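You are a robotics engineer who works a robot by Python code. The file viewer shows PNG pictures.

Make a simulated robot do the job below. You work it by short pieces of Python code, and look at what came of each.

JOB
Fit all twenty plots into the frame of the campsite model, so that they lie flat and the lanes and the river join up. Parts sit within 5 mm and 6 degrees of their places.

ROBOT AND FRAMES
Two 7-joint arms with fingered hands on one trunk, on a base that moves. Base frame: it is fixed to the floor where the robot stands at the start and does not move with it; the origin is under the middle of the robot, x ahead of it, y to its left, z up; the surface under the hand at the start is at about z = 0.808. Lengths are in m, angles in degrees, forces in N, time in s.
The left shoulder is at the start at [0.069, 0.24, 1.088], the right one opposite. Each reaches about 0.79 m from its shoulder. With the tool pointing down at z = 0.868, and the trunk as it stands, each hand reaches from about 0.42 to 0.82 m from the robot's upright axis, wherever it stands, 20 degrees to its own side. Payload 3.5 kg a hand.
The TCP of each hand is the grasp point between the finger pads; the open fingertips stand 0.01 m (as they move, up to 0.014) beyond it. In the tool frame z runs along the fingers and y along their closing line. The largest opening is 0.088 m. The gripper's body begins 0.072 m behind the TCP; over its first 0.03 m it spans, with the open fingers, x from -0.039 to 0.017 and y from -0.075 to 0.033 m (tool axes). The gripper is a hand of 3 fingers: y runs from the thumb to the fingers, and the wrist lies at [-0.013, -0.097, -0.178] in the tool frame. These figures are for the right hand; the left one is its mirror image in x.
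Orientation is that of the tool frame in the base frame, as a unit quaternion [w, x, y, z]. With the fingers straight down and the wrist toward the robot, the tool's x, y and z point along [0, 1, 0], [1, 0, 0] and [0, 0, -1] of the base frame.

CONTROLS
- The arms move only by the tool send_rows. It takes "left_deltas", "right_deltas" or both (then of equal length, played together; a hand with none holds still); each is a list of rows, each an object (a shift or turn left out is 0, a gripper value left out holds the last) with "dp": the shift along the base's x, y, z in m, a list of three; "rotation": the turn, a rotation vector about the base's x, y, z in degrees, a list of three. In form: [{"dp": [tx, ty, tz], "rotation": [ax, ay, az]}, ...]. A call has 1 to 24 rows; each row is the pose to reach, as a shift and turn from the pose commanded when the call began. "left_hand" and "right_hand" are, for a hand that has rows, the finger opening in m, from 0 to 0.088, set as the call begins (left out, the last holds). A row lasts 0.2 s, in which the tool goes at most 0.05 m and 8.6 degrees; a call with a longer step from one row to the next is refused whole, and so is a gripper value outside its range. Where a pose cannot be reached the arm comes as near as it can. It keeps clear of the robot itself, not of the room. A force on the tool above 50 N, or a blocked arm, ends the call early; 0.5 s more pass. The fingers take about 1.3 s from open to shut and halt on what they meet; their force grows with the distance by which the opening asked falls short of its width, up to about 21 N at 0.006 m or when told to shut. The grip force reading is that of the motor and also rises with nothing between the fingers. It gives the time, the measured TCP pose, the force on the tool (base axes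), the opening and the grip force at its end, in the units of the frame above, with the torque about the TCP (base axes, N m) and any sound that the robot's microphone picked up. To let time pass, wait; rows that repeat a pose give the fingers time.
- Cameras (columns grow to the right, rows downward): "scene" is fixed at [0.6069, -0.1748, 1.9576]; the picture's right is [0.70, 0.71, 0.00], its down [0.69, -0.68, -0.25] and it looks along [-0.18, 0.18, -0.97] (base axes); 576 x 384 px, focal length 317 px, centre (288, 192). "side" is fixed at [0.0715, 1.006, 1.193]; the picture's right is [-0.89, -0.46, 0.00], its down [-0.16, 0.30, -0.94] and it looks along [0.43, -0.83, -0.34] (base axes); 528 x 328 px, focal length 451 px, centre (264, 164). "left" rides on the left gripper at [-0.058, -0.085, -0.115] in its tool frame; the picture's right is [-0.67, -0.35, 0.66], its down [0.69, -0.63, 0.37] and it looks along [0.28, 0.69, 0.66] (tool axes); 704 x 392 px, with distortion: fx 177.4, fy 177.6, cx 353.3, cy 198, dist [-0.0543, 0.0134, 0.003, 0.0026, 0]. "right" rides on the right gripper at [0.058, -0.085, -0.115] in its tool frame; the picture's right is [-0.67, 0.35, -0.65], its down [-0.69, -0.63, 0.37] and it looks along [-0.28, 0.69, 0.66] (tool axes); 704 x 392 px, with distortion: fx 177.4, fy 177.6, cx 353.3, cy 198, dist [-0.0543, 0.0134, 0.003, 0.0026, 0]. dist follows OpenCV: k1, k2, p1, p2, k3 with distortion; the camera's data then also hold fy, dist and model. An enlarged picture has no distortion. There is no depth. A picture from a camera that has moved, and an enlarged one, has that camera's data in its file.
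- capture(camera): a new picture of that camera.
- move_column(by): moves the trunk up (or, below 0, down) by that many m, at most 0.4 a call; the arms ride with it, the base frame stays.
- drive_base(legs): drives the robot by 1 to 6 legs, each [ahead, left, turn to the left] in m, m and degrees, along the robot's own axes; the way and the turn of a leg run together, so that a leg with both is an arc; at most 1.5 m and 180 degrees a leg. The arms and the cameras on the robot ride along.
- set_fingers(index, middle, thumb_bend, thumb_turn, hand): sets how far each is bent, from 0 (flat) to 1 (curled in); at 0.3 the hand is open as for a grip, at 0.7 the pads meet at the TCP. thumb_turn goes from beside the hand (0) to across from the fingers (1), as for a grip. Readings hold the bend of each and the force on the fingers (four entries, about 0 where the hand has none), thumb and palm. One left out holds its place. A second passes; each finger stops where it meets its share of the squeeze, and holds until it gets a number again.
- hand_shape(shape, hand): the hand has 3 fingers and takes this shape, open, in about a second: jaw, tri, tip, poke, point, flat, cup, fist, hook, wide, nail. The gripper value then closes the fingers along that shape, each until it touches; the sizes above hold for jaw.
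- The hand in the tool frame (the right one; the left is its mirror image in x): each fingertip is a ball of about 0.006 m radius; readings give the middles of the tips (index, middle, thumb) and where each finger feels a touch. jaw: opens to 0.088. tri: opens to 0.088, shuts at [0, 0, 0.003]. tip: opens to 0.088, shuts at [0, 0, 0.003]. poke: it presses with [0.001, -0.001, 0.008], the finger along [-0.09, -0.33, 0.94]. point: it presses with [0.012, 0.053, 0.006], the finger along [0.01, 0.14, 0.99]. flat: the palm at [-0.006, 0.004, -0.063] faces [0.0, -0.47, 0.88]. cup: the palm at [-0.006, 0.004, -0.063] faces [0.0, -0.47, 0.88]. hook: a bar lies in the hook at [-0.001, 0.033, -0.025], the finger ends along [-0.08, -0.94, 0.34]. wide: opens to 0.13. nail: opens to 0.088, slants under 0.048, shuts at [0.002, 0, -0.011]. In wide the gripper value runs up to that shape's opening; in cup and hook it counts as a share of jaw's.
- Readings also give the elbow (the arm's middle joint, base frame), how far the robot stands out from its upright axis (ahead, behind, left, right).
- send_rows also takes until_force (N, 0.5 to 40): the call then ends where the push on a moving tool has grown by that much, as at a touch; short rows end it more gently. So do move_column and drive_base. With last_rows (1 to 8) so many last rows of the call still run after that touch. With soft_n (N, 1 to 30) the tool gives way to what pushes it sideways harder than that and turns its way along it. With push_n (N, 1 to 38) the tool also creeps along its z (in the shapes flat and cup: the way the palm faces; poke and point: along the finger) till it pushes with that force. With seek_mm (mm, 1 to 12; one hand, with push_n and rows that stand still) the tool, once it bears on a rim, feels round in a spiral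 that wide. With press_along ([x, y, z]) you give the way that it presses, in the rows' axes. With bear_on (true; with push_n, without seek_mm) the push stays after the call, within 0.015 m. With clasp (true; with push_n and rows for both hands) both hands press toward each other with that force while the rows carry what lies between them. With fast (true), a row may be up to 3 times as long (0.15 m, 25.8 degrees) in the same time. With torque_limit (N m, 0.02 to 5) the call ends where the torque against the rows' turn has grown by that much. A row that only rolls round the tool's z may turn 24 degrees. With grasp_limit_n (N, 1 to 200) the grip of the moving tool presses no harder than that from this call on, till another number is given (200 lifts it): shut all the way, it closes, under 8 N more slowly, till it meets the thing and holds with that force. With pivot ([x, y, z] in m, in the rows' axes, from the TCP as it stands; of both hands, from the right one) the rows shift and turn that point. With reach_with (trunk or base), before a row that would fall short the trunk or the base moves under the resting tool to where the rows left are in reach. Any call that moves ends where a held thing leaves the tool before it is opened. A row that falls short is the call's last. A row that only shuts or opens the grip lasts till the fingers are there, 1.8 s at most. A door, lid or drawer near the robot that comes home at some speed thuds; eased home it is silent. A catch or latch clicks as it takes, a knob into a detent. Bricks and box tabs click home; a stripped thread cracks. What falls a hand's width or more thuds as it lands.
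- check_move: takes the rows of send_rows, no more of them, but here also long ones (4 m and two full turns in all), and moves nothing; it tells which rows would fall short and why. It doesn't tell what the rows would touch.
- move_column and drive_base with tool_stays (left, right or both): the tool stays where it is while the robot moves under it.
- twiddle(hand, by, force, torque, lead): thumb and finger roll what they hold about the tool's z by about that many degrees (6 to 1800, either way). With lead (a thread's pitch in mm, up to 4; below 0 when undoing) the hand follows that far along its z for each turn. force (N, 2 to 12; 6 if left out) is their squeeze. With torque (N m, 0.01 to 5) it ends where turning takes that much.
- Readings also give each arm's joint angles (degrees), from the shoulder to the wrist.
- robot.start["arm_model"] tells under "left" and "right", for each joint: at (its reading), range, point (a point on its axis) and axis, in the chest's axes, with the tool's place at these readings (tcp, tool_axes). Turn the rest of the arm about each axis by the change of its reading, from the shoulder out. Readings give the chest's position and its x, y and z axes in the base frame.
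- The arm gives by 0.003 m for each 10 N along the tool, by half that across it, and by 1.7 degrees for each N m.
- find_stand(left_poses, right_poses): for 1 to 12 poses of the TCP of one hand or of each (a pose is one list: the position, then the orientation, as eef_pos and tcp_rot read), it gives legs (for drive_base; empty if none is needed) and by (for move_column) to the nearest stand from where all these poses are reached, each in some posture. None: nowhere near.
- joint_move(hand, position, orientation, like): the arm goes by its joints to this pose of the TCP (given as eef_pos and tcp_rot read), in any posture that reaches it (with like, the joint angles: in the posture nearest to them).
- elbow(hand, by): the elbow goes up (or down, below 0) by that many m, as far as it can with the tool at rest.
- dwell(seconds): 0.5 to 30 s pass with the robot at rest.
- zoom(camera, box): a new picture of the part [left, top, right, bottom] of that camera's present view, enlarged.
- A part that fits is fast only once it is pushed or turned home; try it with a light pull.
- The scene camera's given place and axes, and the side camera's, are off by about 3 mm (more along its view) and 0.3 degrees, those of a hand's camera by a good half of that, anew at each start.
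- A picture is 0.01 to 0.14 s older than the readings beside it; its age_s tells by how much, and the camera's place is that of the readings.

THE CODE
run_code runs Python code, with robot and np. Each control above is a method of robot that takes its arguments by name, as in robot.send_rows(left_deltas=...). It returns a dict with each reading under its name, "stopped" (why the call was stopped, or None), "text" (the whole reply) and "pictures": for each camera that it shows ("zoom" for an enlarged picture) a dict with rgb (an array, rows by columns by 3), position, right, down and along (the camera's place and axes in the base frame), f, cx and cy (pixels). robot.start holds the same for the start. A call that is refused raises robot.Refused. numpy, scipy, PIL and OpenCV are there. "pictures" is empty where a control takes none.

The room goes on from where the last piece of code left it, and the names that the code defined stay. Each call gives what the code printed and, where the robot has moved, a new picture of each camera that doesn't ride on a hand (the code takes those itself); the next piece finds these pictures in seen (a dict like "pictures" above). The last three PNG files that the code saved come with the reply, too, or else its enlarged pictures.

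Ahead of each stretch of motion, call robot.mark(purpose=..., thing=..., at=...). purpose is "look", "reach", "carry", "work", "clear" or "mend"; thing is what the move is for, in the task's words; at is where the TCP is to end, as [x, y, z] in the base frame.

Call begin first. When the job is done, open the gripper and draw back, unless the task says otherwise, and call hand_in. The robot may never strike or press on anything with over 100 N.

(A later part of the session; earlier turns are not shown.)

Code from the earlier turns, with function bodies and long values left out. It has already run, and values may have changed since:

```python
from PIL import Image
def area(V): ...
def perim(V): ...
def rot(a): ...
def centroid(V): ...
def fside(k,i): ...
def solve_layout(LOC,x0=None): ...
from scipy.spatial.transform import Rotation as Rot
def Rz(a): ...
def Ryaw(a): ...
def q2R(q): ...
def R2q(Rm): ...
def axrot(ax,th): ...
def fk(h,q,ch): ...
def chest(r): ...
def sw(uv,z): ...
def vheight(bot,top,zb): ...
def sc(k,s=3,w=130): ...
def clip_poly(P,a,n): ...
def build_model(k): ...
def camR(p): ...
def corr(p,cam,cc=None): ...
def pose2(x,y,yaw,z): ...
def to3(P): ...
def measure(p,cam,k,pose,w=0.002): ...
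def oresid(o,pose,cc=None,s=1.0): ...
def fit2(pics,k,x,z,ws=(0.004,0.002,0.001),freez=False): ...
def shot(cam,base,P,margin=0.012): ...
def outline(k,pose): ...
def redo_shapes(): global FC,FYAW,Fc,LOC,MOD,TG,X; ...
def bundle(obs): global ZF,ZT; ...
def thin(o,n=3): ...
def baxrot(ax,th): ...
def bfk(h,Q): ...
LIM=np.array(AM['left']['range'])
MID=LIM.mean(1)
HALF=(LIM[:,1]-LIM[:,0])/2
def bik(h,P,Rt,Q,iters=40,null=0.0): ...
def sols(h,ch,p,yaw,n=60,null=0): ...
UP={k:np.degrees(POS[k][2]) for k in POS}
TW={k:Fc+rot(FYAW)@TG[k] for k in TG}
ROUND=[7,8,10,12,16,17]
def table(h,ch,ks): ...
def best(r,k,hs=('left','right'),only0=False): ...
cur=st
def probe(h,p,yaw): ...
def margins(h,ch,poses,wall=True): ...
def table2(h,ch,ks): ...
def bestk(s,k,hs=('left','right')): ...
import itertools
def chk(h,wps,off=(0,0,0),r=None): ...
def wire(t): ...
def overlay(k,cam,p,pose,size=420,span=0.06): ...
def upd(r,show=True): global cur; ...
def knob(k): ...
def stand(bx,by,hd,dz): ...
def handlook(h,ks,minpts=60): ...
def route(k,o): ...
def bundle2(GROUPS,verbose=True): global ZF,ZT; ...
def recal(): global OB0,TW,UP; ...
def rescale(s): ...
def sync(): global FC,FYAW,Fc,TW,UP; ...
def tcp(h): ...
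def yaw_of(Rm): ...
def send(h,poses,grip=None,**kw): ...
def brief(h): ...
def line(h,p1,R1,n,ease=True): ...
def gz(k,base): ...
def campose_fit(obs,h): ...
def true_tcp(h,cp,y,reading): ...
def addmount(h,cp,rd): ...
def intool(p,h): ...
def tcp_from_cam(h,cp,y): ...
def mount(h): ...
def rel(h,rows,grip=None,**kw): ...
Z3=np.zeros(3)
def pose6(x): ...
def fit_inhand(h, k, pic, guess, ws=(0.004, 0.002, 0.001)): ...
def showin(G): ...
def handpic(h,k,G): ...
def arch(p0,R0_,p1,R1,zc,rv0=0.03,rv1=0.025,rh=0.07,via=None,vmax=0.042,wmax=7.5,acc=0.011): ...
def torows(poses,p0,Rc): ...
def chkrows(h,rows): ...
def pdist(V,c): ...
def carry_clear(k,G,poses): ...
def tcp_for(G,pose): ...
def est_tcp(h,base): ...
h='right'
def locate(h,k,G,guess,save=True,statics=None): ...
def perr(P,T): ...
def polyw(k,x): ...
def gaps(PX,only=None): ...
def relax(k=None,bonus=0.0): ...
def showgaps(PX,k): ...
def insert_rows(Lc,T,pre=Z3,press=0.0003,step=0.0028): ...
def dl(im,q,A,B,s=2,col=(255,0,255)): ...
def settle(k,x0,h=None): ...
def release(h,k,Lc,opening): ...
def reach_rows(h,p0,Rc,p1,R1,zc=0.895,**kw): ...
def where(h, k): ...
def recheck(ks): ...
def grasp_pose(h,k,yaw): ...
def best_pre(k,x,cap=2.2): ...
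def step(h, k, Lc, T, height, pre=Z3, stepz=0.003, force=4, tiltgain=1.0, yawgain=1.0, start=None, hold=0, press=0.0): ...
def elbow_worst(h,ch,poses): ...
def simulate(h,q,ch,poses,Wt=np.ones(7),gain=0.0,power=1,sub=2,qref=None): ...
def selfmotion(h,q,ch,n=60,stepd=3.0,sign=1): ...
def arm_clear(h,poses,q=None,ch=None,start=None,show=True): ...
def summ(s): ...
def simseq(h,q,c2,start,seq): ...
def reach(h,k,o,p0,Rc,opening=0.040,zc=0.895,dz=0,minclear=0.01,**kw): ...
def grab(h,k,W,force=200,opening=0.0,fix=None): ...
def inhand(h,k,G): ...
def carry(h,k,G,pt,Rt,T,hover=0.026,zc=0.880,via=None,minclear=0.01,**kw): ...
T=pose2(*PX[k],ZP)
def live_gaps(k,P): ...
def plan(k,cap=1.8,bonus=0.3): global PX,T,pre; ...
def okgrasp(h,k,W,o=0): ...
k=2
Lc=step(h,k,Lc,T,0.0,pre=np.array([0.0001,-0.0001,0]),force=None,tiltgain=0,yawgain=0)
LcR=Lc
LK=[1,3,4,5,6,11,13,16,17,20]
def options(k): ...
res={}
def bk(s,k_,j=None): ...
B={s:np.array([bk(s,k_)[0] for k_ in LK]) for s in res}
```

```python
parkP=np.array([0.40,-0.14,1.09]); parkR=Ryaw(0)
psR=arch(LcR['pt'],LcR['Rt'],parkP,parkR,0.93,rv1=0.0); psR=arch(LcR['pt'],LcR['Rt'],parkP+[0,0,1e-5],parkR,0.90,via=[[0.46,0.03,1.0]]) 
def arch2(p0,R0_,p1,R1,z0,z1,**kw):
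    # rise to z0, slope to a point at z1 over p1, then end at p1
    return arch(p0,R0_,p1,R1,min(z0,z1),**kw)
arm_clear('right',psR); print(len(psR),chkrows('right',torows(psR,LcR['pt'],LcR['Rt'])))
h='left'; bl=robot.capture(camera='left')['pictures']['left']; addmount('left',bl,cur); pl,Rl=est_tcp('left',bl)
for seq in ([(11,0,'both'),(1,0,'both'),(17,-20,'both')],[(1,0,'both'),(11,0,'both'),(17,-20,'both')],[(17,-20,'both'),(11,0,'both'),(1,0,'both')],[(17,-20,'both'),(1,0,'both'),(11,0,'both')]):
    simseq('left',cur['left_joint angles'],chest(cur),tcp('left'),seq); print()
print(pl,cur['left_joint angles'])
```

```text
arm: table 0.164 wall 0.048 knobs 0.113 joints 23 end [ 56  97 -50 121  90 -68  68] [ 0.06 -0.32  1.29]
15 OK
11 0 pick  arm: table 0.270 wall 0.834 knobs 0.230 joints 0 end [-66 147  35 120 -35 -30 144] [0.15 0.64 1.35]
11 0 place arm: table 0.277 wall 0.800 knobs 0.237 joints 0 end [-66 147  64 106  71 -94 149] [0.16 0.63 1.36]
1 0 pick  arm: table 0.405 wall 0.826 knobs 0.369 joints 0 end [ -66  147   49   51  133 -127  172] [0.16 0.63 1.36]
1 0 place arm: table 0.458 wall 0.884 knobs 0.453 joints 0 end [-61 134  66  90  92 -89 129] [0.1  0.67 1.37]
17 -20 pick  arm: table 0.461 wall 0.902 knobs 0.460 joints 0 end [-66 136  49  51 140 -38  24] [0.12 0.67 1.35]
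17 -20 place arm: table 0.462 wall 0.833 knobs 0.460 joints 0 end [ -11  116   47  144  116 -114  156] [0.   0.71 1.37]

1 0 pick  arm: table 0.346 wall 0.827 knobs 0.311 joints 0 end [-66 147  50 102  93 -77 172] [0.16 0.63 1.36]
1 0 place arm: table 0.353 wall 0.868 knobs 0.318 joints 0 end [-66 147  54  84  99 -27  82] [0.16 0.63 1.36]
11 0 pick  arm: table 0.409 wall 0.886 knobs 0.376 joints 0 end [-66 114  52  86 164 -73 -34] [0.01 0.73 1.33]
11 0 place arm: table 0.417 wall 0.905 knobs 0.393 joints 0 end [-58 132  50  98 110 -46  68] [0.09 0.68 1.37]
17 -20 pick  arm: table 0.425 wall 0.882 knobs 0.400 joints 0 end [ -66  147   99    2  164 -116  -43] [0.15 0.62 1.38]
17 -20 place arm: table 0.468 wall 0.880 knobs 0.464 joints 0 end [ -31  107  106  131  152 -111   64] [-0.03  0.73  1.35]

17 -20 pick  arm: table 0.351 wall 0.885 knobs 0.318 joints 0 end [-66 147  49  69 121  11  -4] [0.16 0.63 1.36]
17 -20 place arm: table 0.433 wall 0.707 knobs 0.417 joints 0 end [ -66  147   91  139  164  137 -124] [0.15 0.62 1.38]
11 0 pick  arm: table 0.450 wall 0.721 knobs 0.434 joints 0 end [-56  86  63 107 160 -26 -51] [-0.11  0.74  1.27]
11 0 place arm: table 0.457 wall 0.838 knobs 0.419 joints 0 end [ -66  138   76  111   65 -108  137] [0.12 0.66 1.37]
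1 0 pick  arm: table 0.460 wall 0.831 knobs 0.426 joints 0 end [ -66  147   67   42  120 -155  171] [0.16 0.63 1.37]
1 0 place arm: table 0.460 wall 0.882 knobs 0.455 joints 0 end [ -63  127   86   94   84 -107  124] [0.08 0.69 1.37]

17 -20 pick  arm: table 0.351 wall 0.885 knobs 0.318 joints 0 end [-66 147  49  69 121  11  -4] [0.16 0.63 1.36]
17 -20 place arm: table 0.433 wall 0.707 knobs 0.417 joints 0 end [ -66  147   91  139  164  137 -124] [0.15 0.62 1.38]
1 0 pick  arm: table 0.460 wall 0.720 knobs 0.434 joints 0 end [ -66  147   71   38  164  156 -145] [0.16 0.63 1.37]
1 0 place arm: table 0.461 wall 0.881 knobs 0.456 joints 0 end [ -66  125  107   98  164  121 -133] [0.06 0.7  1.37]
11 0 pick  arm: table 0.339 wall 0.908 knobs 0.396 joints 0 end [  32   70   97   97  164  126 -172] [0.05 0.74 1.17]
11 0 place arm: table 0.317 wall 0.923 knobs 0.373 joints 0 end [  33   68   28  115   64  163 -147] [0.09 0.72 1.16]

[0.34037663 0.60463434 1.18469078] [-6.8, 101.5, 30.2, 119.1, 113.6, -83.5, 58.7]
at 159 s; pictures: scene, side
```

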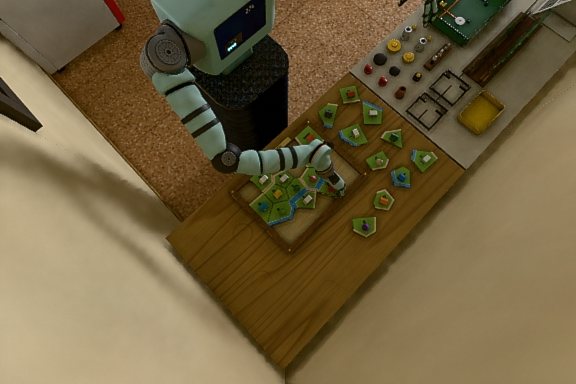

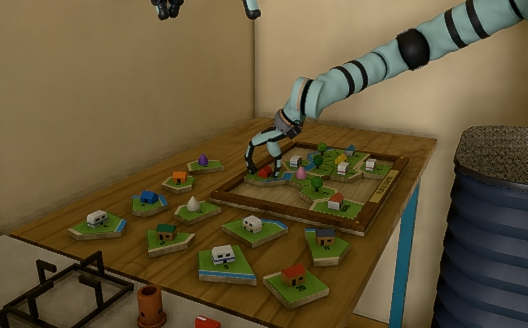

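```python
def ride(h,q,sA,sB):
    # the arm's joints after the stand changes from sA to sB (bx,by,dz), the tool riding along upright
    cA=stand(sA[0],sA[1],0,sA[2]); p,Rm,_,_=bfk(h,np.array(q,float)[None]); p=cA[0]+cA[1]@p[0]; Rm=cA[1]@Rm[0]; Q=np.array(q,float)[None]
    for s in np.linspace(0,1,8)[1:]:
        d=(np.array(sB)-sA)*s; c=stand(sA[0]+d[0],sA[1]+d[1],0,sA[2]+d[2]); Q,err,pts=bik(h,(c[1].T@(p+d-c[0]))[None],(c[1].T@Rm)[None],Q,iters=4)
    return Q[0],pts[0]@c[1].T+c[0],(p+d,Rm),err[0]
sB=(-0.06,0.21,0.13); sC=(0,0.19,-0.01); sD=(0,0.11,0.05)
for P_,yw in (((0.55,-0.12,1.05),0),((0.55,-0.12,1.05),-30),((0.56,-0.10,1.03),-20),((0.52,-0.14,1.03),-45),((0.58,-0.08,1.02),15)):
    psR=arch(LcR['pt'],LcR['Rt'],np.array(P_),Ryaw(yw),0.90,via=[[0.52,0.08,0.95]]); _,_,q=arm_clear('right',psR)
    for s in (sC,sD):
        q2,pts,tp,e=ride('right',q,sB,s); print('   ',s,q2.round().astype(int),pts[3].round(2),pts[5].round(2),tp[0].round(2),round(e,4))
ch=chest(cur); q0=np.array(cur['left_joint angles'])
for k_,yw in ((11,UP[11]),(17,-36),(1,UP[1])):
    Q,pts=sols('left',ch,(*knob(k_),0.90),yw,300); ok=(Q[:,5]<0)&(Q[:,1]<95); Q=Q[ok]; pts=pts[ok]; od=np.argsort(-Q[:,2])
    for i in od[::max(1,len(od)//7)]:
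        path=q0+(Q[i]-q0)*np.linspace(0,1,30)[:,None]; p,Rm,pp,_=bfk('left',path); p=p@ch[1].T+ch[0]
        u=(p[-1]-p[0])/np.linalg.norm(p[-1]-p[0]); dev=np.linalg.norm(np.cross(p-p[0],u),axis=1).max()
        print(k_,Q[i].round().astype(int),pts[i,3].round(2),'dev',dev.round(2),'zmin',p[:,2].min().round(3))
```

```text
arm: table 0.164 wall 0.111 knobs 0.113 joints 48 end [ 66  67 -56  84  86 -71  55] [ 0.19 -0.25  1.22]
    (0, 0.19, -0.01) [ 69  79 -51 100  86 -73  63] [ 0.26 -0.3   1.09] [ 0.51 -0.16  1.09] [ 0.61 -0.14  0.92] 0.0
    (0, 0.11, 0.05) [ 68  74 -53  93  86 -72  60] [ 0.25 -0.37  1.14] [ 0.51 -0.24  1.15] [ 0.61 -0.22  0.98] 0.0
arm: table 0.164 wall 0.133 knobs 0.113 joints 48 end [ 68  61 -56  85  79 -94  97] [ 0.21 -0.23  1.21]
    (0, 0.19, -0.01) [  72   72  -52  101   83 -100  106] [ 0.29 -0.28  1.07] [ 0.51 -0.11  1.1 ] [ 0.61 -0.14  0.92] 0.0
    (0, 0.11, 0.05) [ 71  68 -54  94  81 -98 103] [ 0.28 -0.35  1.14] [ 0.51 -0.19  1.16] [ 0.61 -0.22  0.98] 0.0
arm: table 0.165 wall 0.138 knobs 0.113 joints 48 end [ 67  59 -57  83  76 -85  86] [ 0.21 -0.22  1.21]
    (0, 0.19, -0.01) [ 71  70 -53 100  79 -91  95] [ 0.29 -0.28  1.06] [ 0.52 -0.1   1.08] [ 0.62 -0.12  0.9 ] 0.0
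    (0, 0.11, 0.05) [ 70  66 -55  93  77 -89  91] [ 0.28 -0.35  1.13] [ 0.52 -0.18  1.14] [ 0.62 -0.2   0.96] 0.0
arm: table 0.164 wall 0.123 knobs 0.113 joints 48 end [  65   63  -57   90   80 -106  118] [ 0.2  -0.24  1.21]
    (0, 0.19, -0.01) [  69   74  -52  105   86 -112  127] [ 0.28 -0.29  1.07] [ 0.5  -0.1   1.07] [ 0.58 -0.16  0.9 ] 0.0
    (0, 0.11, 0.05) [  68   69  -54   99   84 -109  124] [ 0.27 -0.36  1.13] [ 0.5  -0.18  1.13] [ 0.58 -0.24  0.96] 0.0
arm: table 0.164 wall 0.144 knobs 0.113 joints 48 end [ 67  58 -57  72  91 -63  31] [ 0.22 -0.22  1.2 ]
    (0, 0.19, -0.01) [ 71  70 -53  90  89 -65  42] [ 0.29 -0.28  1.06] [ 0.54 -0.14  1.07] [ 0.64 -0.1   0.89] 0.0
    (0, 0.11, 0.05) [ 69  65 -55  83  90 -64  38] [ 0.28 -0.34  1.12] [ 0.54 -0.22  1.13] [ 0.64 -0.18  0.95] 0.0
11 [   8  -23   17  127   77 -151   -6] [0.02 0.34 0.95] dev 0.14 zmin 0.892
11 [   8  -23   17  127   77 -151   -6] [0.02 0.34 0.95] dev 0.14 zmin 0.892
11 [  9  35 -18 127  79 -95  10] [0.03 0.61 0.98] dev 0.1 zmin 0.9
11 [ 18  53 -34 127  76 -74  15] [0.06 0.68 1.05] dev 0.09 zmin 0.9
11 [ 35  67 -57 128  69 -54  23] [0.11 0.7  1.13] dev 0.07 zmin 0.9
11 [ 68  72 -97 129  50 -33  43] [0.17 0.69 1.22] dev 0.07 zmin 0.9
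11 [  90   67 -124  128   20  -23   76] [0.21 0.65 1.28] dev 0.1 zmin 0.9
11 [ 108   52 -147  127  -25  -27  136] [0.24 0.58 1.34] dev 0.14 zmin 0.9
17 [102  -8 147  65 -46 -59 -81] [0.27 0.32 1.23] dev 0.39 zmin 0.884
17 [ 66 -20  70  65   6 -89 -40] [0.22 0.32 1.09] dev 0.28 zmin 0.9
17 [ 53 -10  37  65  28 -93 -22] [0.21 0.38 1.04] dev 0.23 zmin 0.9
17 [ 47   4   9  64  47 -88  -7] [0.2  0.44 1.03] dev 0.2 zmin 0.9
17 [ 51  28 -32  65  72 -69   8] [0.22 0.54 1.07] dev 0.15 zmin 0.9
17 [ 66  41 -70  65  89 -46  13] [0.25 0.57 1.15] dev 0.1 zmin 0.9
17 [  87   41 -111   65  116  -22    4] [0.27 0.54 1.23] dev 0.06 zmin 0.892
17 [  99   32 -139   65 -164  -12  -59] [0.29 0.49 1.27] dev 0.23 zmin 0.893
1 [  28  -23    4   93  -16 -123  104] [0.1  0.32 0.98] dev 0.23 zmin 0.863
1 [  28  -17   -2   93   -5 -131  112] [0.1  0.35 0.98] dev 0.23 zmin 0.863
1 [  29   -9  -10   93   14 -144  128] [0.12 0.38 0.97] dev 0.21 zmin 0.865
1 [  52   30  -56   94  100 -164 -163] [0.22 0.54 1.07] dev 0.17 zmin 0.897
1 [  52   30  -56   94  100 -164 -163] [0.22 0.54 1.07] dev 0.17 zmin 0.897
1 [  52   30  -56   94  100 -164 -163] [0.22 0.54 1.07] dev 0.17 zmin 0.897
1 [  52   30  -56   94  100 -164 -163] [0.22 0.54 1.07] dev 0.17 zmin 0.897
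at 159 s; pictures: none, as the robot has not moved
```

```python
ch=chest(cur); lift=[(LcR['pt']+[0,0,z],LcR['Rt']) for z in (0.012,0.034,0.058,0.07)]
qL=simulate('right',cur['right_joint angles'],ch,[(LcR['pt'],LcR['Rt'])]+lift)[-1][0]
for qp in ([25,15,10,110,20,-70,50],[30,15,15,105,20,-80,40],[32,15,15,110,20,-95,40],[28,10,20,110,10,-90,30]):
    qp=np.array(qp,float); p,Rm,pts,_=bfk('right',qp[None]); P_=ch[0]+ch[1]@p[0]; R_=ch[1]@Rm[0]
    path=qL+(qp-qL)*np.linspace(0,1,30)[:,None]; pp,_,ptsp,_=bfk('right',path); pp=pp@ch[1].T+ch[0]; ptsp=ptsp@ch[1].T+ch[0]
    u=(pp[-1]-pp[0])/np.linalg.norm(pp[-1]-pp[0]); dev=np.linalg.norm(np.cross(pp-pp[0],u),axis=1).max()
    print(qp,'tcp',P_.round(2),'z',R_[:,2].round(2),'y',R_[:,1].round(2),'elbow',ptsp[-1,3].round(2),'dev',dev.round(2),'zmin',pp[:,2].min().round(3),'elbow ymin',ptsp[:,3,1].min().round(2))
    for s in (sC,sD):
        q2,pts,tp,e=ride('right',qp,sB,s); print('   ',s,q2.round().astype(int),pts[3].round(2),pts[5].round(2),tp[0].round(2),'cam',(tp[0]+tp[1]@[0.058,-0.085,-0.115]).round(2),round(e,4))
for like in ([9,35,-18,127,79,-95,10],[18,53,-34,127,76,-74,15],[35,67,-57,128,69,-54,23]):
    print(like); q,s_=simseq('left',like,ch,(np.r_[knob(11),0.90],Ryaw(UP[11])),[(11,0,'both'),(1,0,'both'),(17,-20,'both')])
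```

```text
[ 25.  15.  10. 110.  20. -70.  50.] tcp [ 0.53 -0.11  1.06] z [ 0.64  0.09 -0.77] y [ 0.73 -0.4   0.56] elbow [ 0.12 -0.1   0.97] dev 0.11 zmin 0.902 elbow ymin -0.1
    (0, 0.19, -0.01) [ 28  16  14 123  25 -79  52] [ 0.2  -0.13  0.81] [ 0.4  -0.12  1.01] [ 0.59 -0.13  0.93] cam [ 0.47 -0.05  0.99] 0.0
    (0, 0.11, 0.05) [ 27  15  12 118  23 -75  51] [ 0.19 -0.2   0.88] [ 0.4  -0.2   1.07] [ 0.59 -0.21  0.99] cam [ 0.47 -0.13  1.05] 0.0
[ 30.  15.  15. 105.  20. -80.  40.] tcp [ 0.54 -0.16  1.05] z [ 0.5  -0.09 -0.86] y [ 0.8  -0.34  0.5 ] elbow [ 0.14 -0.1   0.98] dev 0.12 zmin 0.902 elbow ymin -0.1
    (0, 0.19, -0.01) [ 34  15  19 119  26 -90  42] [ 0.22 -0.12  0.82] [ 0.42 -0.14  1.02] [ 0.59 -0.18  0.92] cam [ 0.49 -0.08  0.98] 0.0
    (0, 0.11, 0.05) [ 32  15  17 113  23 -85  41] [ 0.21 -0.2   0.89] [ 0.42 -0.22  1.08] [ 0.59 -0.26  0.98] cam [ 0.49 -0.16  1.04] 0.0
[ 32.  15.  15. 110.  20. -95.  40.] tcp [ 0.51 -0.17  1.07] z [ 0.39 -0.22 -0.89] y [ 0.83 -0.33  0.44] elbow [ 0.15 -0.1   0.99] dev 0.12 zmin 0.902 elbow ymin -0.1
    (0, 0.19, -0.01) [  37   14   20  123   26 -105   40] [ 0.24 -0.11  0.82] [ 0.41 -0.13  1.06] [ 0.57 -0.19  0.94] cam [ 0.47 -0.08  1.  ] 0.0
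    (0, 0.11, 0.05) [  35   15   18  118   23 -101   40] [ 0.23 -0.2   0.89] [ 0.41 -0.21  1.12] [ 0.57 -0.27  1.  ] cam [ 0.47 -0.16  1.06] 0.0
[ 28.  10.  20. 110.  10. -90.  30.] tcp [ 0.48 -0.21  1.04] z [ 0.3  -0.35 -0.89] y [ 0.84 -0.35  0.42] elbow [ 0.13 -0.08  0.97] dev 0.14 zmin 0.902 elbow ymin -0.09
    (0, 0.19, -0.01) [ 32  10  25 123  16 -99  29] [ 0.21 -0.09  0.81] [ 0.4  -0.15  1.02] [ 0.54 -0.23  0.9 ] cam [ 0.46 -0.11  0.96] 0.0
    (0, 0.11, 0.05) [ 30  10  23 118  13 -95  30] [ 0.2  -0.18  0.88] [ 0.4  -0.23  1.08] [ 0.54 -0.31  0.96] cam [ 0.46 -0.19  1.02] 0.0
[9, 35, -18, 127, 79, -95, 10]
11 0 pick  arm: table 0.143 wall 0.829 knobs 0.120 joints 18 end [  3  29 -20 117  69 -84  -6] [-0.01  0.59  0.96]
11 0 place arm: table 0.125 wall 0.635 knobs 0.110 joints 18 end [ 24   3 -33  93  18 -95  68] [0.1  0.44 0.95]
1 0 pick  arm: table 0.125 wall 0.635 knobs 0.104 joints 7 end [  26  -13   -4   81   -6 -119  116] [0.1  0.37 0.97]
1 0 place arm: table 0.132 wall 0.623 knobs 0.107 joints 7 end [ 43   1 -28  65  19 -80  63] [0.18 0.41 1.01]
17 -20 pick  arm: table 0.147 wall 0.623 knobs 0.122 joints 24 end [ 47  17 -20  50  60 -62  -8] [0.21 0.49 1.04]
17 -20 place arm: table 0.124 wall 0.492 knobs 0.129 joints 11 end [ 25  -9 -55  88  15 -95  73] [0.09 0.37 0.96]
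[18, 53, -34, 127, 76, -74, 15]
11 0 pick  arm: table 0.149 wall 0.829 knobs 0.116 joints 18 end [ 13  46 -37 116  67 -65   3] [0.04 0.65 1.02]
11 0 place arm: table 0.126 wall 0.638 knobs 0.109 joints 18 end [ 31  14 -44  94  29 -96  83] [0.14 0.49 0.97]
1 0 pick  arm: table 0.122 wall 0.638 knobs 0.095 joints 17 end [  27   -3  -16   82   13 -129  130] [0.11 0.41 0.96]
1 0 place arm: table 0.125 wall 0.627 knobs 0.099 joints 17 end [ 47   9 -42  65  31 -79  73] [0.2  0.44 1.03]
17 -20 pick  arm: table 0.148 wall 0.627 knobs 0.118 joints 32 end [ 50  23 -36  49  70 -55  -5] [0.22 0.51 1.06]
17 -20 place arm: table 0.129 wall 0.494 knobs 0.124 joints 20 end [ 36  -2 -64  88  27 -97  86] [0.14 0.39 0.98]
[35, 67, -57, 128, 69, -54, 23]
11 0 pick  arm: table 0.148 wall 0.830 knobs 0.115 joints 17 end [ 29  59 -60 117  60 -47  16] [0.1  0.69 1.08]
11 0 place arm: table 0.154 wall 0.640 knobs 0.109 joints 18 end [ 41  23 -58  94  39 -94  97] [0.18 0.52 1.01]
1 0 pick  arm: table 0.124 wall 0.640 knobs 0.100 joints 12 end [  32   10  -30   82   39 -139  150] [0.14 0.47 0.98]
1 0 place arm: table 0.124 wall 0.628 knobs 0.103 joints 12 end [ 54  15 -57  65  41 -76  83] [0.23 0.46 1.06]
17 -20 pick  arm: table 0.148 wall 0.628 knobs 0.117 joints 39 end [ 55  28 -51  50  79 -48  -2] [0.23 0.53 1.08]
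17 -20 place arm: table 0.150 wall 0.495 knobs 0.124 joints 25 end [ 47   2 -74  89  37 -97  99] [0.18 0.41 1.01]
at 159 s; pictures: none, as the robot has not moved
```

```python
import inspect
p=robot.capture(camera='scene')['pictures']['scene']
Image.fromarray(p['rgb']).resize((1152,768),Image.BICUBIC).save('a.png')
p=robot.capture(camera='side')['pictures']['side']
Image.fromarray(p['rgb']).resize((1056,656),Image.BICUBIC).save('b.png')
print({k_:v for k_,v in cur.items() if k_ not in ('text','pictures')})
```

```text
{'stopped': None, 'clock': 158.9, 'left_eef_pos': [0.3405, 0.6031, 1.1844], 'left_tcp_rot': [0.0, 0.706, 0.709, 0.0], 'left_force': [0.2, 0.1, 0.0], 'left_mean force': [0.14, 0.0, -0.07], 'left_moment': [0.0, 0.02, 0.0], 'left_finger_gap': 0.0877, 'left_grasp_force': 0.1, 'left_shape': 'jaw', 'left_bend': [0.3, 0.3, 0.3, 0.97], 'left_finger forces': [0.1, 0.0, 0.0, 0.0, 0.0, 0.0], 'left_fingertips': [[-0.0045, 0.049, 0.0017], [0.009, 0.0502, 0.0029], [-0.0005, -0.0505, 0.0014]], 'left_joint angles': [-6.8, 101.5, 30.2, 119.1, 113.6, -83.5, 58.7], 'left_elbow': [-0.0078, 0.7408, 1.2965], 'right_eef_pos': [0.5066, 0.1574, 0.8312], 'right_tcp_rot': [0.019, 0.696, 0.717, -0.01], 'right_force': [-0.2, -0.1, 1.6], 'right_mean force': [-0.03, -0.23, 1.32], 'right_moment': [-0.01, 0.02, -0.02], 'right_finger_gap': 0.0388, 'right_grasp_force': 0.0, 'right_shape': 'jaw', 'right_bend': [0.54, 0.53, 0.51, 1.0], 'right_finger forces': [0.0, 0.0, 0.1, 0.0, 0.5, 0.0], 'right_fingertips': [[0.0053, 0.0242, 0.003], [-0.009, 0.0252, 0.0026], [0.0001, -0.0263, 0.0016]], 'right_touch': [None, None, [0.0029, -0.0306, 0.0101]], 'right_joint angles': [61.2, 24.3, -73.4, 72.3, 46.8, -72.3, 92.5], 'right_elbow': [0.2475, -0.0784, 1.0879], "right joints allow a turn about the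 tool's z of": [60.0, -40.0], 'trunk travel left (down, up)': [-0.306, 0.149], 'robot x, y, heading': [-0.0605, 0.2082, 0.2], 'stands out': [0.62, 0.258, 0.606, 0.351], 'chest position': [-0.0684, 0.2112, 1.2301], 'chest axes': [[0.998, 0.0027, -0.0625], [-0.0028, 1.0, -0.0013], [0.0625, 0.0015, 0.998]]}
at 159 s; pictures: a.png, b.png
```

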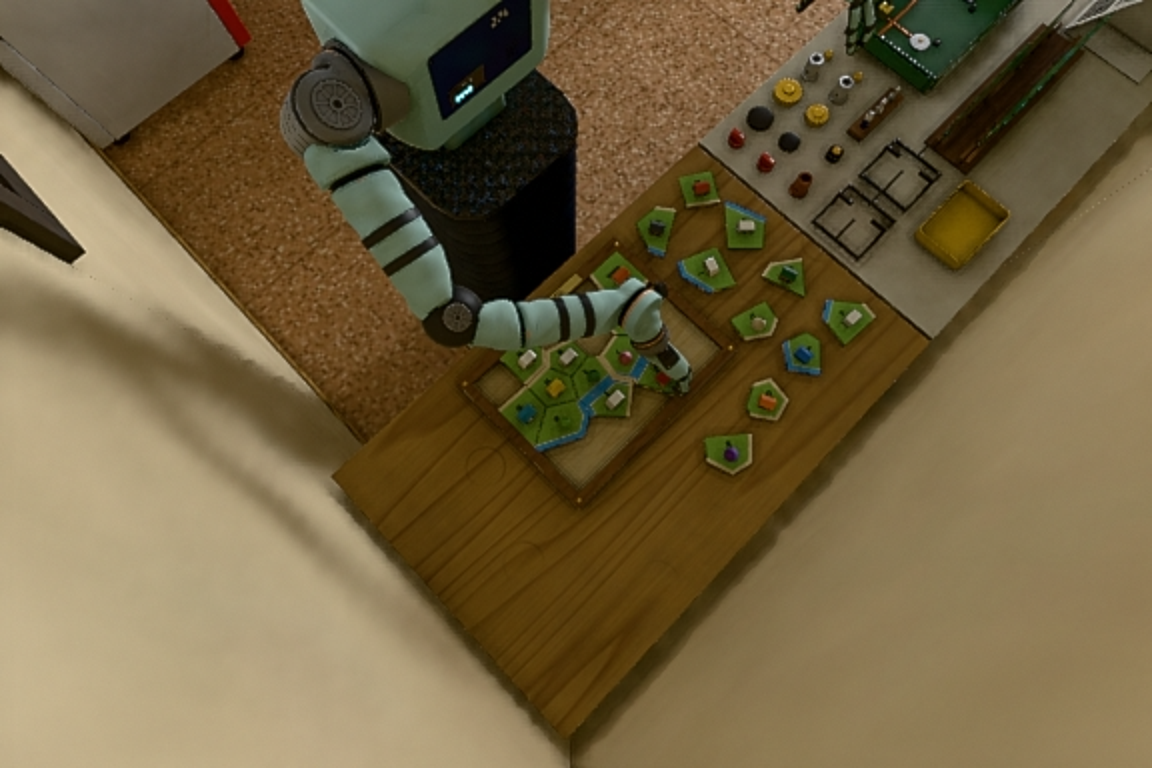

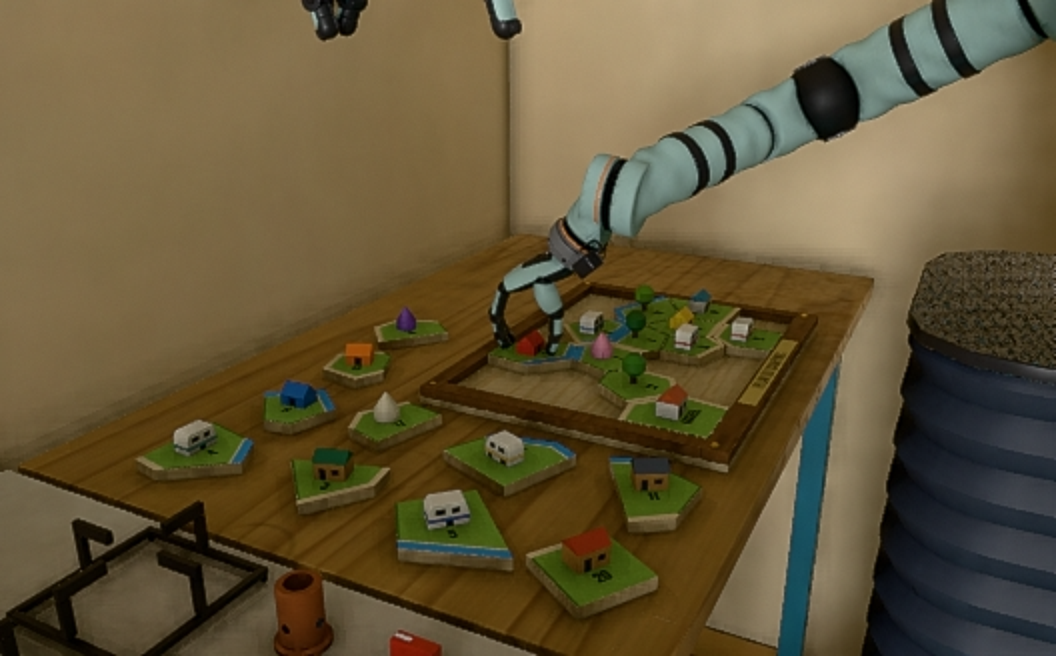

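```python
print(LIM)
sB=(-0.06,0.21,0.13); sC=(0,0.20,-0.02); sD=(0,0.13,0.04); sE=(0,0.08,0.09)
CAM=np.array([0.607,-0.175,1.958])
def spheres(pts,p,Rm):
    S=[(pts[3],0.062)]+[(pts[3]+(pts[5]-pts[3])*s,0.05) for s in (.25,.5,.75,1)]+[(pts[3]+(pts[1]-pts[3])*s,0.06) for s in (.3,.6)]
    S+=[(p+Rm@np.array(v),r) for v,r in (([0,-0.04,-0.12],0.05),([0,0,-0.06],0.045),([0,0.03,-0.01],0.02),([0,-0.03,-0.01],0.02),([0.058,-0.085,-0.115],0.025))]
    return S
def roomclear(S):
    wt=min(np.hypot(max(0,0.205-c[0]),max(0,c[2]-0.80))-r for c,r in S); wl=min(c[1]+0.425-r for c,r in S)
    wk=min(np.linalg.norm(np.maximum(0,np.maximum(np.array([0.24,-0.13,0.8])-c,c-np.array([0.56,0.3,0.86]))))-r for c,r in S)
    return wt,wl,wk
def occl(S,ks):
    w=9
    for j in ks:
        t=np.r_[TW[j],0.82]; u=CAM-t; u/=np.linalg.norm(u)
        for c,r in S:
            v=c-t; w=min(w,np.linalg.norm(v-u*(v@u))-r-0.05)
    return w
def parkscore(q,show=False):
    out=[]
    for s,ks in ((sB,(11,1,17,2,7,12)),(sC,(6,3,4)),(sD,(13,16,3,4)),(sE,(5,20,16))):
        qq,pts,(p,Rm),err=ride('right',q,sB,s); S=spheres(pts,p,Rm); c=roomclear(S); oc=occl(S,ks)
        out.append((min(c),oc,err,(HALF-np.abs(qq-MID)).min()))
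        if show: print(s,'q',qq.round().astype(int),'el',pts[3].round(2),'tcp',p.round(2),'table/wall/knobs',np.round(c,3),'view',round(oc,3),'err',round(err,4))
    return np.array(out)
import time; t0=time.time(); parkscore([0,25,0,120,20,-30,30],True); print(time.time()-t0)
```

```text
[[ -66.  170.]
 [ -23.  147.]
 [-147.  147.]
 [   2.  144.]
 [-164.  164.]
 [-164.  164.]
 [-172.  172.]]
(-0.06, 0.21, 0.13) q [  0  25   0 120  20 -30  30] el [-0.02 -0.16  0.95] tcp [ 0.44 -0.07  1.02] table/wall/knobs [0.171 0.204 0.122] view 0.001 err 0.0
(0, 0.2, -0.02) q [  0  25   5 132  20 -32  32] el [ 0.04 -0.17  0.8 ] tcp [ 0.5  -0.08  0.87] table/wall/knobs [ 0.006  0.19  -0.037] view 0.005 err 0.0
(0, 0.13, 0.04) q [  0  25   3 127  20 -32  31] el [ 0.04 -0.24  0.86] tcp [ 0.5  -0.15  0.93] table/wall/knobs [0.063 0.122 0.035] view 0.061 err 0.0
(0, 0.08, 0.09) q [  0  25   1 123  20 -31  31] el [ 0.04 -0.29  0.91] tcp [ 0.5  -0.2   0.98] table/wall/knobs [0.113 0.073 0.103] view -0.004 err 0.0
0.08243274688720703
at 159 s; pictures: none, as the robot has not moved
```

```python
h='right'; ch=chest(cur); q0=np.array(cur['right_joint angles']); p0,R0r=LcR['pt'],LcR['Rt']
res=[]; t0=time.time()
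def parkpath(p1,R1):
    # straight up 60 mm, then curve to the park pose
    return arch(p0,R0r,p1,R1,0.93,rv0=0.045,rv1=0.03,rh=0.08,vmax=0.046,wmax=8,acc=0.013)
rng2=np.random.default_rng(1)
while time.time()-t0<50:
    p1=np.array([rng2.uniform(0.2,0.5),rng2.uniform(-0.2,0.0),rng2.uniform(1.06,1.2)])
    yw=rng2.uniform(-40,30); pit=rng2.uniform(0,80); rol=rng2.uniform(-30,30)
    R1=Rz(yw)@Rot.from_euler('y',-pit,degrees=True).as_matrix()@Rot.from_euler('x',rol,degrees=True).as_matrix()@Ryaw(0)
    poses=[(p0+[0,0,0.07],R0r)]
    rv=Rot.from_matrix(R1@R0r.T).as_rotvec()
    poses+=[(poses[0][0]+(p1-poses[0][0])*s,Rot.from_rotvec(rv*s).as_matrix()@R0r) for s in np.linspace(0,1,9)[1:]]
    o=simulate(h,q0,ch,[(p0,R0r)]+poses,sub=1); q=o[-1][0]
    pp=bfk(h,q[None])[0][0]; e=np.linalg.norm(ch[0]+ch[1]@pp-p1)
    if e>0.01 or o[-1][1][3][1]<-0.22: continue
    sc=parkscore(q); res.append((min(sc[:,0].min(),sc[:,1].min()+0.03),p1,yw,pit,rol,q,sc))
res.sort(key=lambda r:-r[0]); print(len(res))
for r in res[:12]: print(round(r[0],3),r[1].round(2),np.round(r[2:5]),r[5].round().astype(int),r[6][:,0].round(3),r[6][:,1].round(3),r[6][:,3].round())
```

```text
104
0.037 [ 0.28 -0.03  1.14] [21. 60. 28.] [-14  26  27 140 -89  54 133] [0.186 0.089 0.105 0.058] [0.041 0.118 0.107 0.007] [4. 0. 0. 2.]
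0.027 [ 0.43 -0.07  1.15] [28. 77. 10.] [  6  33  13 113 -65  34 101] [0.165 0.032 0.076 0.031] [-0.003  0.002  0.056  0.042] [31. 19. 24. 28.]
0.021 [ 0.29 -0.09  1.18] [-35.  32. -29.] [ 145   52 -134  144  125 -131  172] [0.255 0.15  0.191 0.133] [ 0.026  0.089  0.02  -0.009] [0. 0. 0. 0.]
0.011 [ 0.39 -0.08  1.06] [17. 63. 25.] [ -6  38  11 114 -63  36 104] [0.143 0.018 0.061 0.011] [0.022 0.035 0.087 0.063] [30. 20. 24. 27.]
0.005 [ 0.3  -0.07  1.17] [-33.  24. -29.] [ 134   59 -120  141  132 -141  172] [0.215 0.141 0.149 0.091] [ 0.01   0.08   0.016 -0.025] [0. 0. 0. 0.]
0.002 [ 0.28 -0.03  1.19] [-34.   3. -27.] [ 125   67  -94  135  157 -150  171] [0.175 0.168 0.096 0.045] [ 0.029  0.08   0.006 -0.028] [1. 0. 0. 0.]
-0.005 [ 0.45 -0.09  1.1 ] [20. 78. 19.] [ 10  22  19 101 -69  51  88] [ 0.12  -0.005  0.044  0.029] [0.035 0.014 0.074 0.057] [43. 31. 35. 40.]
-0.009 [ 0.33 -0.06  1.07] [23. 76. 26.] [-11  28  16 114 -54  57  80] [ 0.137 -0.009  0.068  0.029] [0.023 0.084 0.121 0.035] [30. 20. 23. 27.]
-0.012 [ 0.35 -0.1   1.07] [20. 68. 29.] [-10  35  18 110 -54  54  90] [ 0.118  0.023  0.038 -0.012] [0.051 0.087 0.135 0.079] [34. 24. 28. 31.]
-0.012 [ 0.29 -0.04  1.1 ] [-35.  12. -27.] [ 118   58 -110  138  132 -139  172] [0.204 0.08  0.14  0.082] [-0.007  0.075  0.004 -0.042] [0. 0. 0. 0.]
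-0.014 [ 0.44 -0.01  1.09] [17. 76. 27.] [  8  23   7 105 -65  41  90] [ 0.109 -0.014  0.043  0.079] [-0.028 -0.042  0.008 -0.01 ] [39. 26. 31. 35.]
-0.015 [ 0.3  -0.1   1.07] [-36.  56. -20.] [  17   40  -46  140    9 -164  128] [ 0.16  -0.015  0.05   0.031] [ 0.022  0.101  0.057 -0.04 ] [0. 0. 0. 0.]
at 159 s; pictures: none, as the robot has not moved
```

```python
qL_=simulate(h,q0,ch,[(p0,R0r),(p0+[0,0,0.075],R0r)])[-1][0]; print(qL_.round())
def jpath(h,qa,qb,ch,n=12):
    Q=qa+(qb-qa)*np.linspace(0,1,n)[:,None]; p,Rm,pts,_=bfk(h,Q); p=p@ch[1].T+ch[0]; Rm=ch[1]@Rm; pts=pts@ch[1].T+ch[0]
    cl=np.array([roomclear(spheres(pts[i],p[i],Rm[i])) for i in range(n)])
    u=p[-1]-p[0]; u/=np.linalg.norm(u); v=p-p[0]; dev=np.linalg.norm(v-np.outer(v@u,u),axis=1).max()
    return cl.min(0),dev,p[:,2].min()-min(p[0,2],p[-1,2]),p,Rm
def total(q):
    sc=parkscore(q); cl,dev,sink,_,_=jpath('right',qL_,q,ch)
    s=min(sc[:,0].min()-0.01,sc[:,1].min()+0.03,cl.min()+0.035,(sc[:,3].min()-2)*0.01,0.06)-max(0,dev-0.15)-np.abs(q-qL_).sum()*5e-5
    return s
best=np.array([-5,25,10,118,20,-50,60.]); bs=total(best); t0=time.time(); sg=8
while time.time()-t0<55:
    c=np.clip(best+rng2.normal(size=7)*sg*[1,.6,1,.7,1.5,1.5,1.5]*(rng2.random(7)<0.6),LIM[:,0]+3,LIM[:,1]-3); s=total(c)
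    if s>bs: best,bs=c,s
    sg=max(2.5,8*(1-(time.time()-t0)/50))
print(best.round(),bs); parkscore(best,True); cl,dev,sink,P_,Rm_=jpath('right',qL_,best,ch); print(cl,dev,sink); print(P_.round(2)); print(Rm_[-1].round(2))
```

```text
[ 66.  29. -69.  83.  56. -84.  94.]
[  3.  27.  22. 127.  53. -52.  22.] 0.027998776191893903
(-0.06, 0.21, 0.13) q [  3  27  22 127  53 -52  22] el [-0.   -0.18  0.96] tcp [ 0.42 -0.15  1.11] table/wall/knobs [0.203 0.186 0.188] view 0.069 err 0.0
(0, 0.2, -0.02) q [  3  29  30 137  57 -53  27] el [ 0.06 -0.2   0.81] tcp [ 0.48 -0.16  0.96] table/wall/knobs [0.054 0.163 0.055] view 0.082 err 0.0
(0, 0.13, 0.04) q [  3  28  27 133  55 -53  25] el [ 0.06 -0.26  0.87] tcp [ 0.48 -0.23  1.02] table/wall/knobs [0.095 0.099 0.132] view 0.139 err 0.0
(0, 0.08, 0.09) q [  3  27  24 130  54 -53  24] el [ 0.06 -0.31  0.92] tcp [ 0.48 -0.28  1.07] table/wall/knobs [0.128 0.053 0.195] view 0.072 err 0.0
[0.09695896 0.18783119 0.03695896] 0.07742612074963141 0.0
[[ 0.5   0.16  0.91]
 [ 0.49  0.18  0.92]
 [ 0.48  0.19  0.93]
 [ 0.48  0.19  0.95]
 [ 0.48  0.18  0.97]
 [ 0.48  0.16  1.  ]
 [ 0.49  0.12  1.02]
 [ 0.49  0.08  1.04]
 [ 0.48  0.03  1.05]
 [ 0.47 -0.03  1.07]
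 [ 0.45 -0.09  1.09]
 [ 0.42 -0.15  1.1 ]]
[[-0.07  0.65  0.76]
 [ 0.97 -0.12  0.19]
 [ 0.21  0.75 -0.62]]
at 159 s; pictures: none, as the robot has not moved
```

```python
qP=best.round(); pP,RP,_,_=bfk('right',qP[None]); pP=ch[0]+ch[1]@pP[0]; RP=ch[1]@RP[0]
robot.mark(purpose='clear',thing='plot 2',at=[float(v) for v in pP])
rel('right',[(np.array([0,0,z]),Z3) for z in (0.008,0.024,0.048,0.068,0.078)])
recheck([2,7])
try:
    r=upd(robot.joint_move(hand='right',position=[float(v) for v in pP],orientation=[float(v) for v in R2q(RP)],like=[float(v) for v in qP]),False); brief('right')
except robot.Refused as e: print('refused',e)
recheck([2,7,12,19,14])
```

```text
t=160.4 right p=[0.5075 0.1589 0.9076] yaw=1.63 tilt=[-2.59 -0.52] F=[-0.7, 0.0, 0.3] gap=0.0385 gf=0.1 q=[ 66  29 -70  83  57 -84  95] el=[ 0.26 -0.1   1.13] stop=None
2 moved [-0.17  0.02 -0.04] 194 0.08  off nominal [-0.15  0.17 -0.51]
7 moved [-0.08 -0.01 -0.08] 181 0.06  off nominal [ 0.79 -0.76  0.65]
t=163.7 right p=[ 0.4228 -0.1521  1.1002] yaw=-9.67 tilt=[  8.78 -50.49] F=[-0.2, 0.2, -0.1] gap=0.0386 gf=0.0 q=[ -2  92 -15 127 137  42 -62] el=[-0.01 -0.33  1.23] stop=None
2 moved [ 0.04  0.03 -0.06] 220 0.09  off nominal [-0.11  0.19 -0.57]
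7 moved [-0.   -0.   -0.01] 181 0.06  off nominal [ 0.79 -0.77  0.63]
12 moved [ 0.  0. -0.] 202 0.07  off nominal [-0.11  0.24 -0.03]
19 moved [-0.   -0.   -0.02] 220 0.06  off nominal [-0.25 -0.05  0.41]
14 moved [ 0.    0.   -0.02] 210 0.06  off nominal [-0.28 -0.03  1.  ]
at 164 s; pictures: scene, side, 1033_zoom.png, 1034_zoom.png, 1035_zoom.png
```

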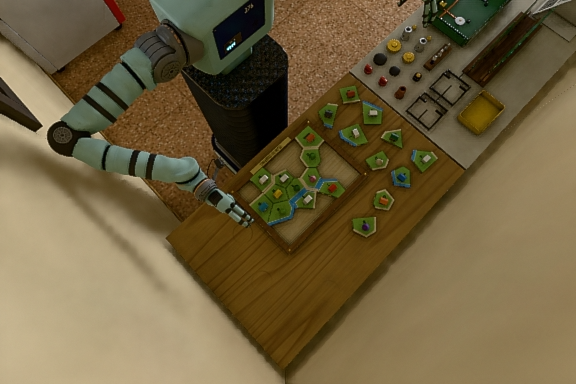

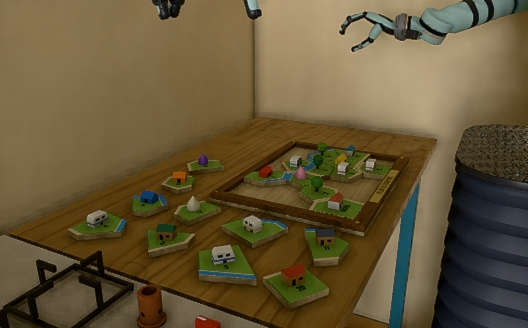

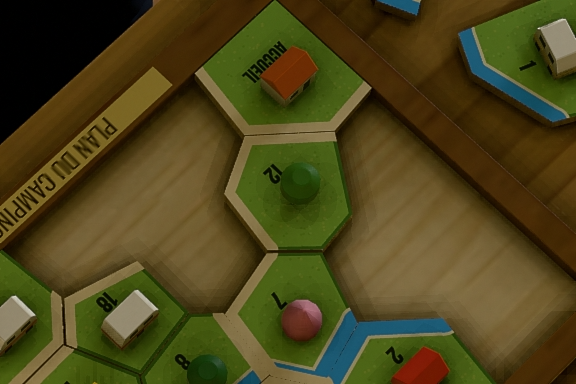

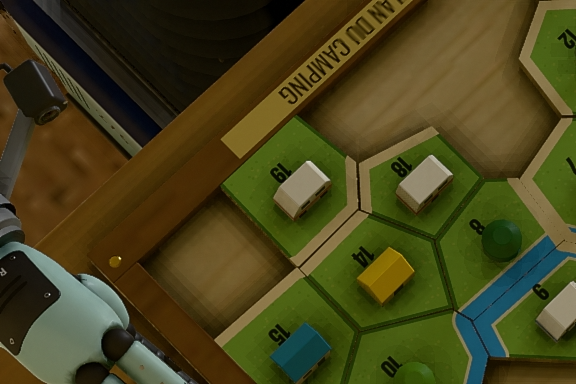

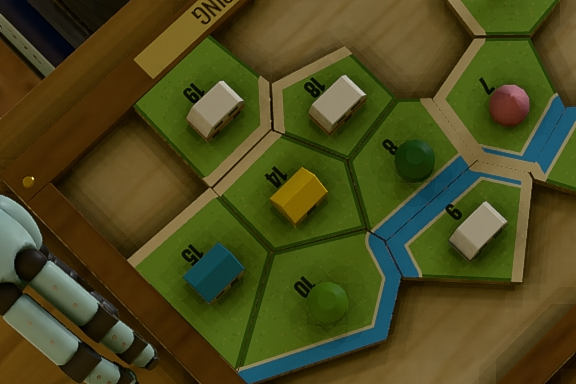

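```python
print(cur['text'][:1800])
ch=chest(cur); q=np.array(cur['right_joint angles'])
def selfmotion(h,q,ch,sign,n=60,stepdeg=3):
    out=[]; Q=q[None].copy(); P,Rt,_,_=bfk(h,Q); prev=None
    for i in range(n):
        p,Rm,pts,axs=bfk(h,Q); J=np.concatenate([np.cross(axs[0],p[0]-pts[0]),0.2*axs[0]],1).T
        nv=np.linalg.svd(J)[2][-1]
        if prev is None:
            el1=bfk(h,Q+nv*0.5)[2][0,3]; nv=nv*np.sign((ch[1]@(el1-pts[0,3]))[2]*sign)
        elif nv@prev<0: nv=-nv
        prev=nv; Q,err,pts=bik(h,P,Rt,Q+nv*stepdeg,iters=3)
        out.append((Q[0].copy(),ch[0]+ch[1]@pts[0,3],err[0]))
        if err[0]>0.003: break
    return out
for qq,el,e in selfmotion('right',q,ch,-1,80)[::5]: print(qq.round().astype(int),el.round(3),round(e,4))
```

```text
clock: 163.7
left_eef_pos: [0.3408, 0.6026, 1.1847]
left_tcp_rot: [-0.001, 0.706, 0.709, -0.001]
left_force: [0.9, 0.3, -0.5]
left_moment: [-0.01, 0.01, -0.01]
left_finger_gap: 0.0877
left_grasp_force: 0.1
left_shape: jaw
left_bend: [0.3, 0.3, 0.3, 0.97]
left_finger forces: [0.0, 0.0, 0.1, 0.1, 0.0, 0.0]
left_fingertips: [[-0.0045, 0.049, 0.0017], [0.009, 0.0502, 0.0029], [-0.0005, -0.0505, 0.0014]]
left_joint angles: [-5.4, 101.3, 28.4, 119.0, 113.3, -83.3, 58.6]
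left_elbow: [-0.0057, 0.7428, 1.2985]
right_eef_pos: [0.4228, -0.1521, 1.1002]
right_tcp_rot: [0.218, 0.645, 0.63, 0.373]
right_force: [-0.2, 0.2, -0.1]
right_moment: [0.03, -0.01, 0.02]
right_finger_gap: 0.0386
right_grasp_force: 0.0
right_shape: jaw
right_bend: [0.52, 0.52, 0.53, 1.0]
right_finger forces: [0.0, 0.0, 0.0, 0.1, 0.0, 0.1]
right_fingertips: [[0.0044, 0.0261, 0.0031], [-0.0105, 0.026, 0.0025], [0.0002, -0.0263, 0.0035]]
right_joint angles: [-1.9, 91.9, -15.4, 127.1, 137.3, 41.7, -62.1]
right_elbow: [-0.0075, -0.332, 1.232]
trunk travel left (down, up): [-0.306, 0.149]
robot x, y, heading: [-0.0605, 0.2082, 0.2]
stands out: [0.51, 0.259, 0.604, 0.608]
chest position: [-0.0696, 0.2104, 1.2311]
chest axes: [[0.9982, 0.0028, -0.0605], [-0.0028, 1.0, 0.0], [0.0605, 0.0002, 0.9982]]
[ -3  91 -14 127 138  41 -64] [-0.009 -0.333  1.223] 0.0
[ -6  85  -8 127 145  37 -73] [-0.018 -0.332  1.195] 0.0
[ -7  79  -3 127 153  35 -83] [-0.026 -0.327  1.167] 0.0
[ -7  73   0 127 160  33 -94] [-0.031 -0.321  1.141] 0.0
at 164 s; pictures: none, as the robot has not moved
```

```python
h='right'; ch=chest(cur); q0=np.array(cur['right_joint angles']); pa,Ra=tcp('right')
def endpose(y): return pa+y[:3],Rot.from_rotvec(np.radians(y[3:])).as_matrix()@Ra
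def evalY(y,show=False):
    poses=[endpose(y*s) for s in np.linspace(0,1,9)]
    o=simulate(h,q0,ch,poses,sub=1); q=o[-1][0]; pp=bfk(h,q[None])[0][0]; e=np.linalg.norm(ch[0]+ch[1]@pp-poses[-1][0])
    wl=min(x[1][3][1] for x in o)+0.425-0.062; mj=min((HALF-np.abs(x[0]-MID)).min() for x in o); m6=min(abs(x[0][5]) for x in o)
    sc=parkscore(q,show)
    s=min(sc[:,0].min()-0.01,sc[:,1].min()+0.03,(sc[:,3].min()-2)*0.01,0.045)-max(0,e-0.006)-max(0,0.028-wl)*3-max(0,5-mj)*0.01-max(0,18-m6)*0.005-np.linalg.norm(y[:3])*0.03-np.linalg.norm(y[3:])*1e-4
    if show: print('path wall',round(wl,3),'joint margin',round(mj),'min q6',round(m6),'err',round(e,4))
    return s
t0=time.time(); pop=[]
while time.time()-t0<25:
    y=np.r_[rng2.uniform(-0.25,0.25),rng2.uniform(-0.1,0.15),rng2.uniform(-0.1,0.25),rng2.normal(size=3)*45]; pop.append((evalY(y),y))
pop.sort(key=lambda r:-r[0]); print([(round(s,3),y.round(2).tolist()) for s,y in pop[:4]])
bs,by=pop[0]
while time.time()-t0<56:
    y=by+rng2.normal(size=6)*[.02,.02,.02,8,8,8]*(rng2.random(6)<0.7); s=evalY(y)
    if s>bs: bs,by=s,y
print(bs,by.round(3)); evalY(by,True)
```

```text
[(np.float64(-0.021), [0.21, 0.07, 0.07, -5.44, -37.34, -17.32]), (np.float64(-0.026), [-0.01, -0.0, 0.11, -22.27, -3.2, 3.78]), (np.float64(-0.031), [0.11, 0.01, 0.04, -59.13, -72.22, -11.57]), (np.float64(-0.031), [0.25, -0.09, 0.06, 29.83, -12.5, -24.41])]
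0.031443411668862255 [ 2.9000e-01  2.2000e-02  7.7000e-02 -1.3530e+01 -2.4798e+01 -1.5505e+01]
(-0.06, 0.21, 0.13) q [ 57  39 -32  55  96  33 -64] el [ 0.23 -0.16  1.12] tcp [ 0.71 -0.13  1.19] table/wall/knobs [0.262 0.201 0.204] view 0.039 err 0.0
(0, 0.2, -0.02) q [ 55  48 -25  79 114  38 -87] el [ 0.3  -0.22  0.94] tcp [ 0.77 -0.14  1.04] table/wall/knobs [0.076 0.146 0.055] view 0.014 err 0.0
(0, 0.13, 0.04) q [ 55  45 -27  71 108  35 -80] el [ 0.3  -0.27  1.01] tcp [ 0.77 -0.21  1.1 ] table/wall/knobs [0.147 0.092 0.143] view 0.068 err 0.0
(0, 0.08, 0.09) q [ 56  41 -29  63 102  34 -72] el [ 0.29 -0.31  1.07] tcp [ 0.77 -0.26  1.15] table/wall/knobs [0.209 0.058 0.212] view 0.053 err 0.0
path wall 0.035 joint margin 21 min q6 33 err 0.0038
at 164 s; pictures: none, as the robot has not moved
```

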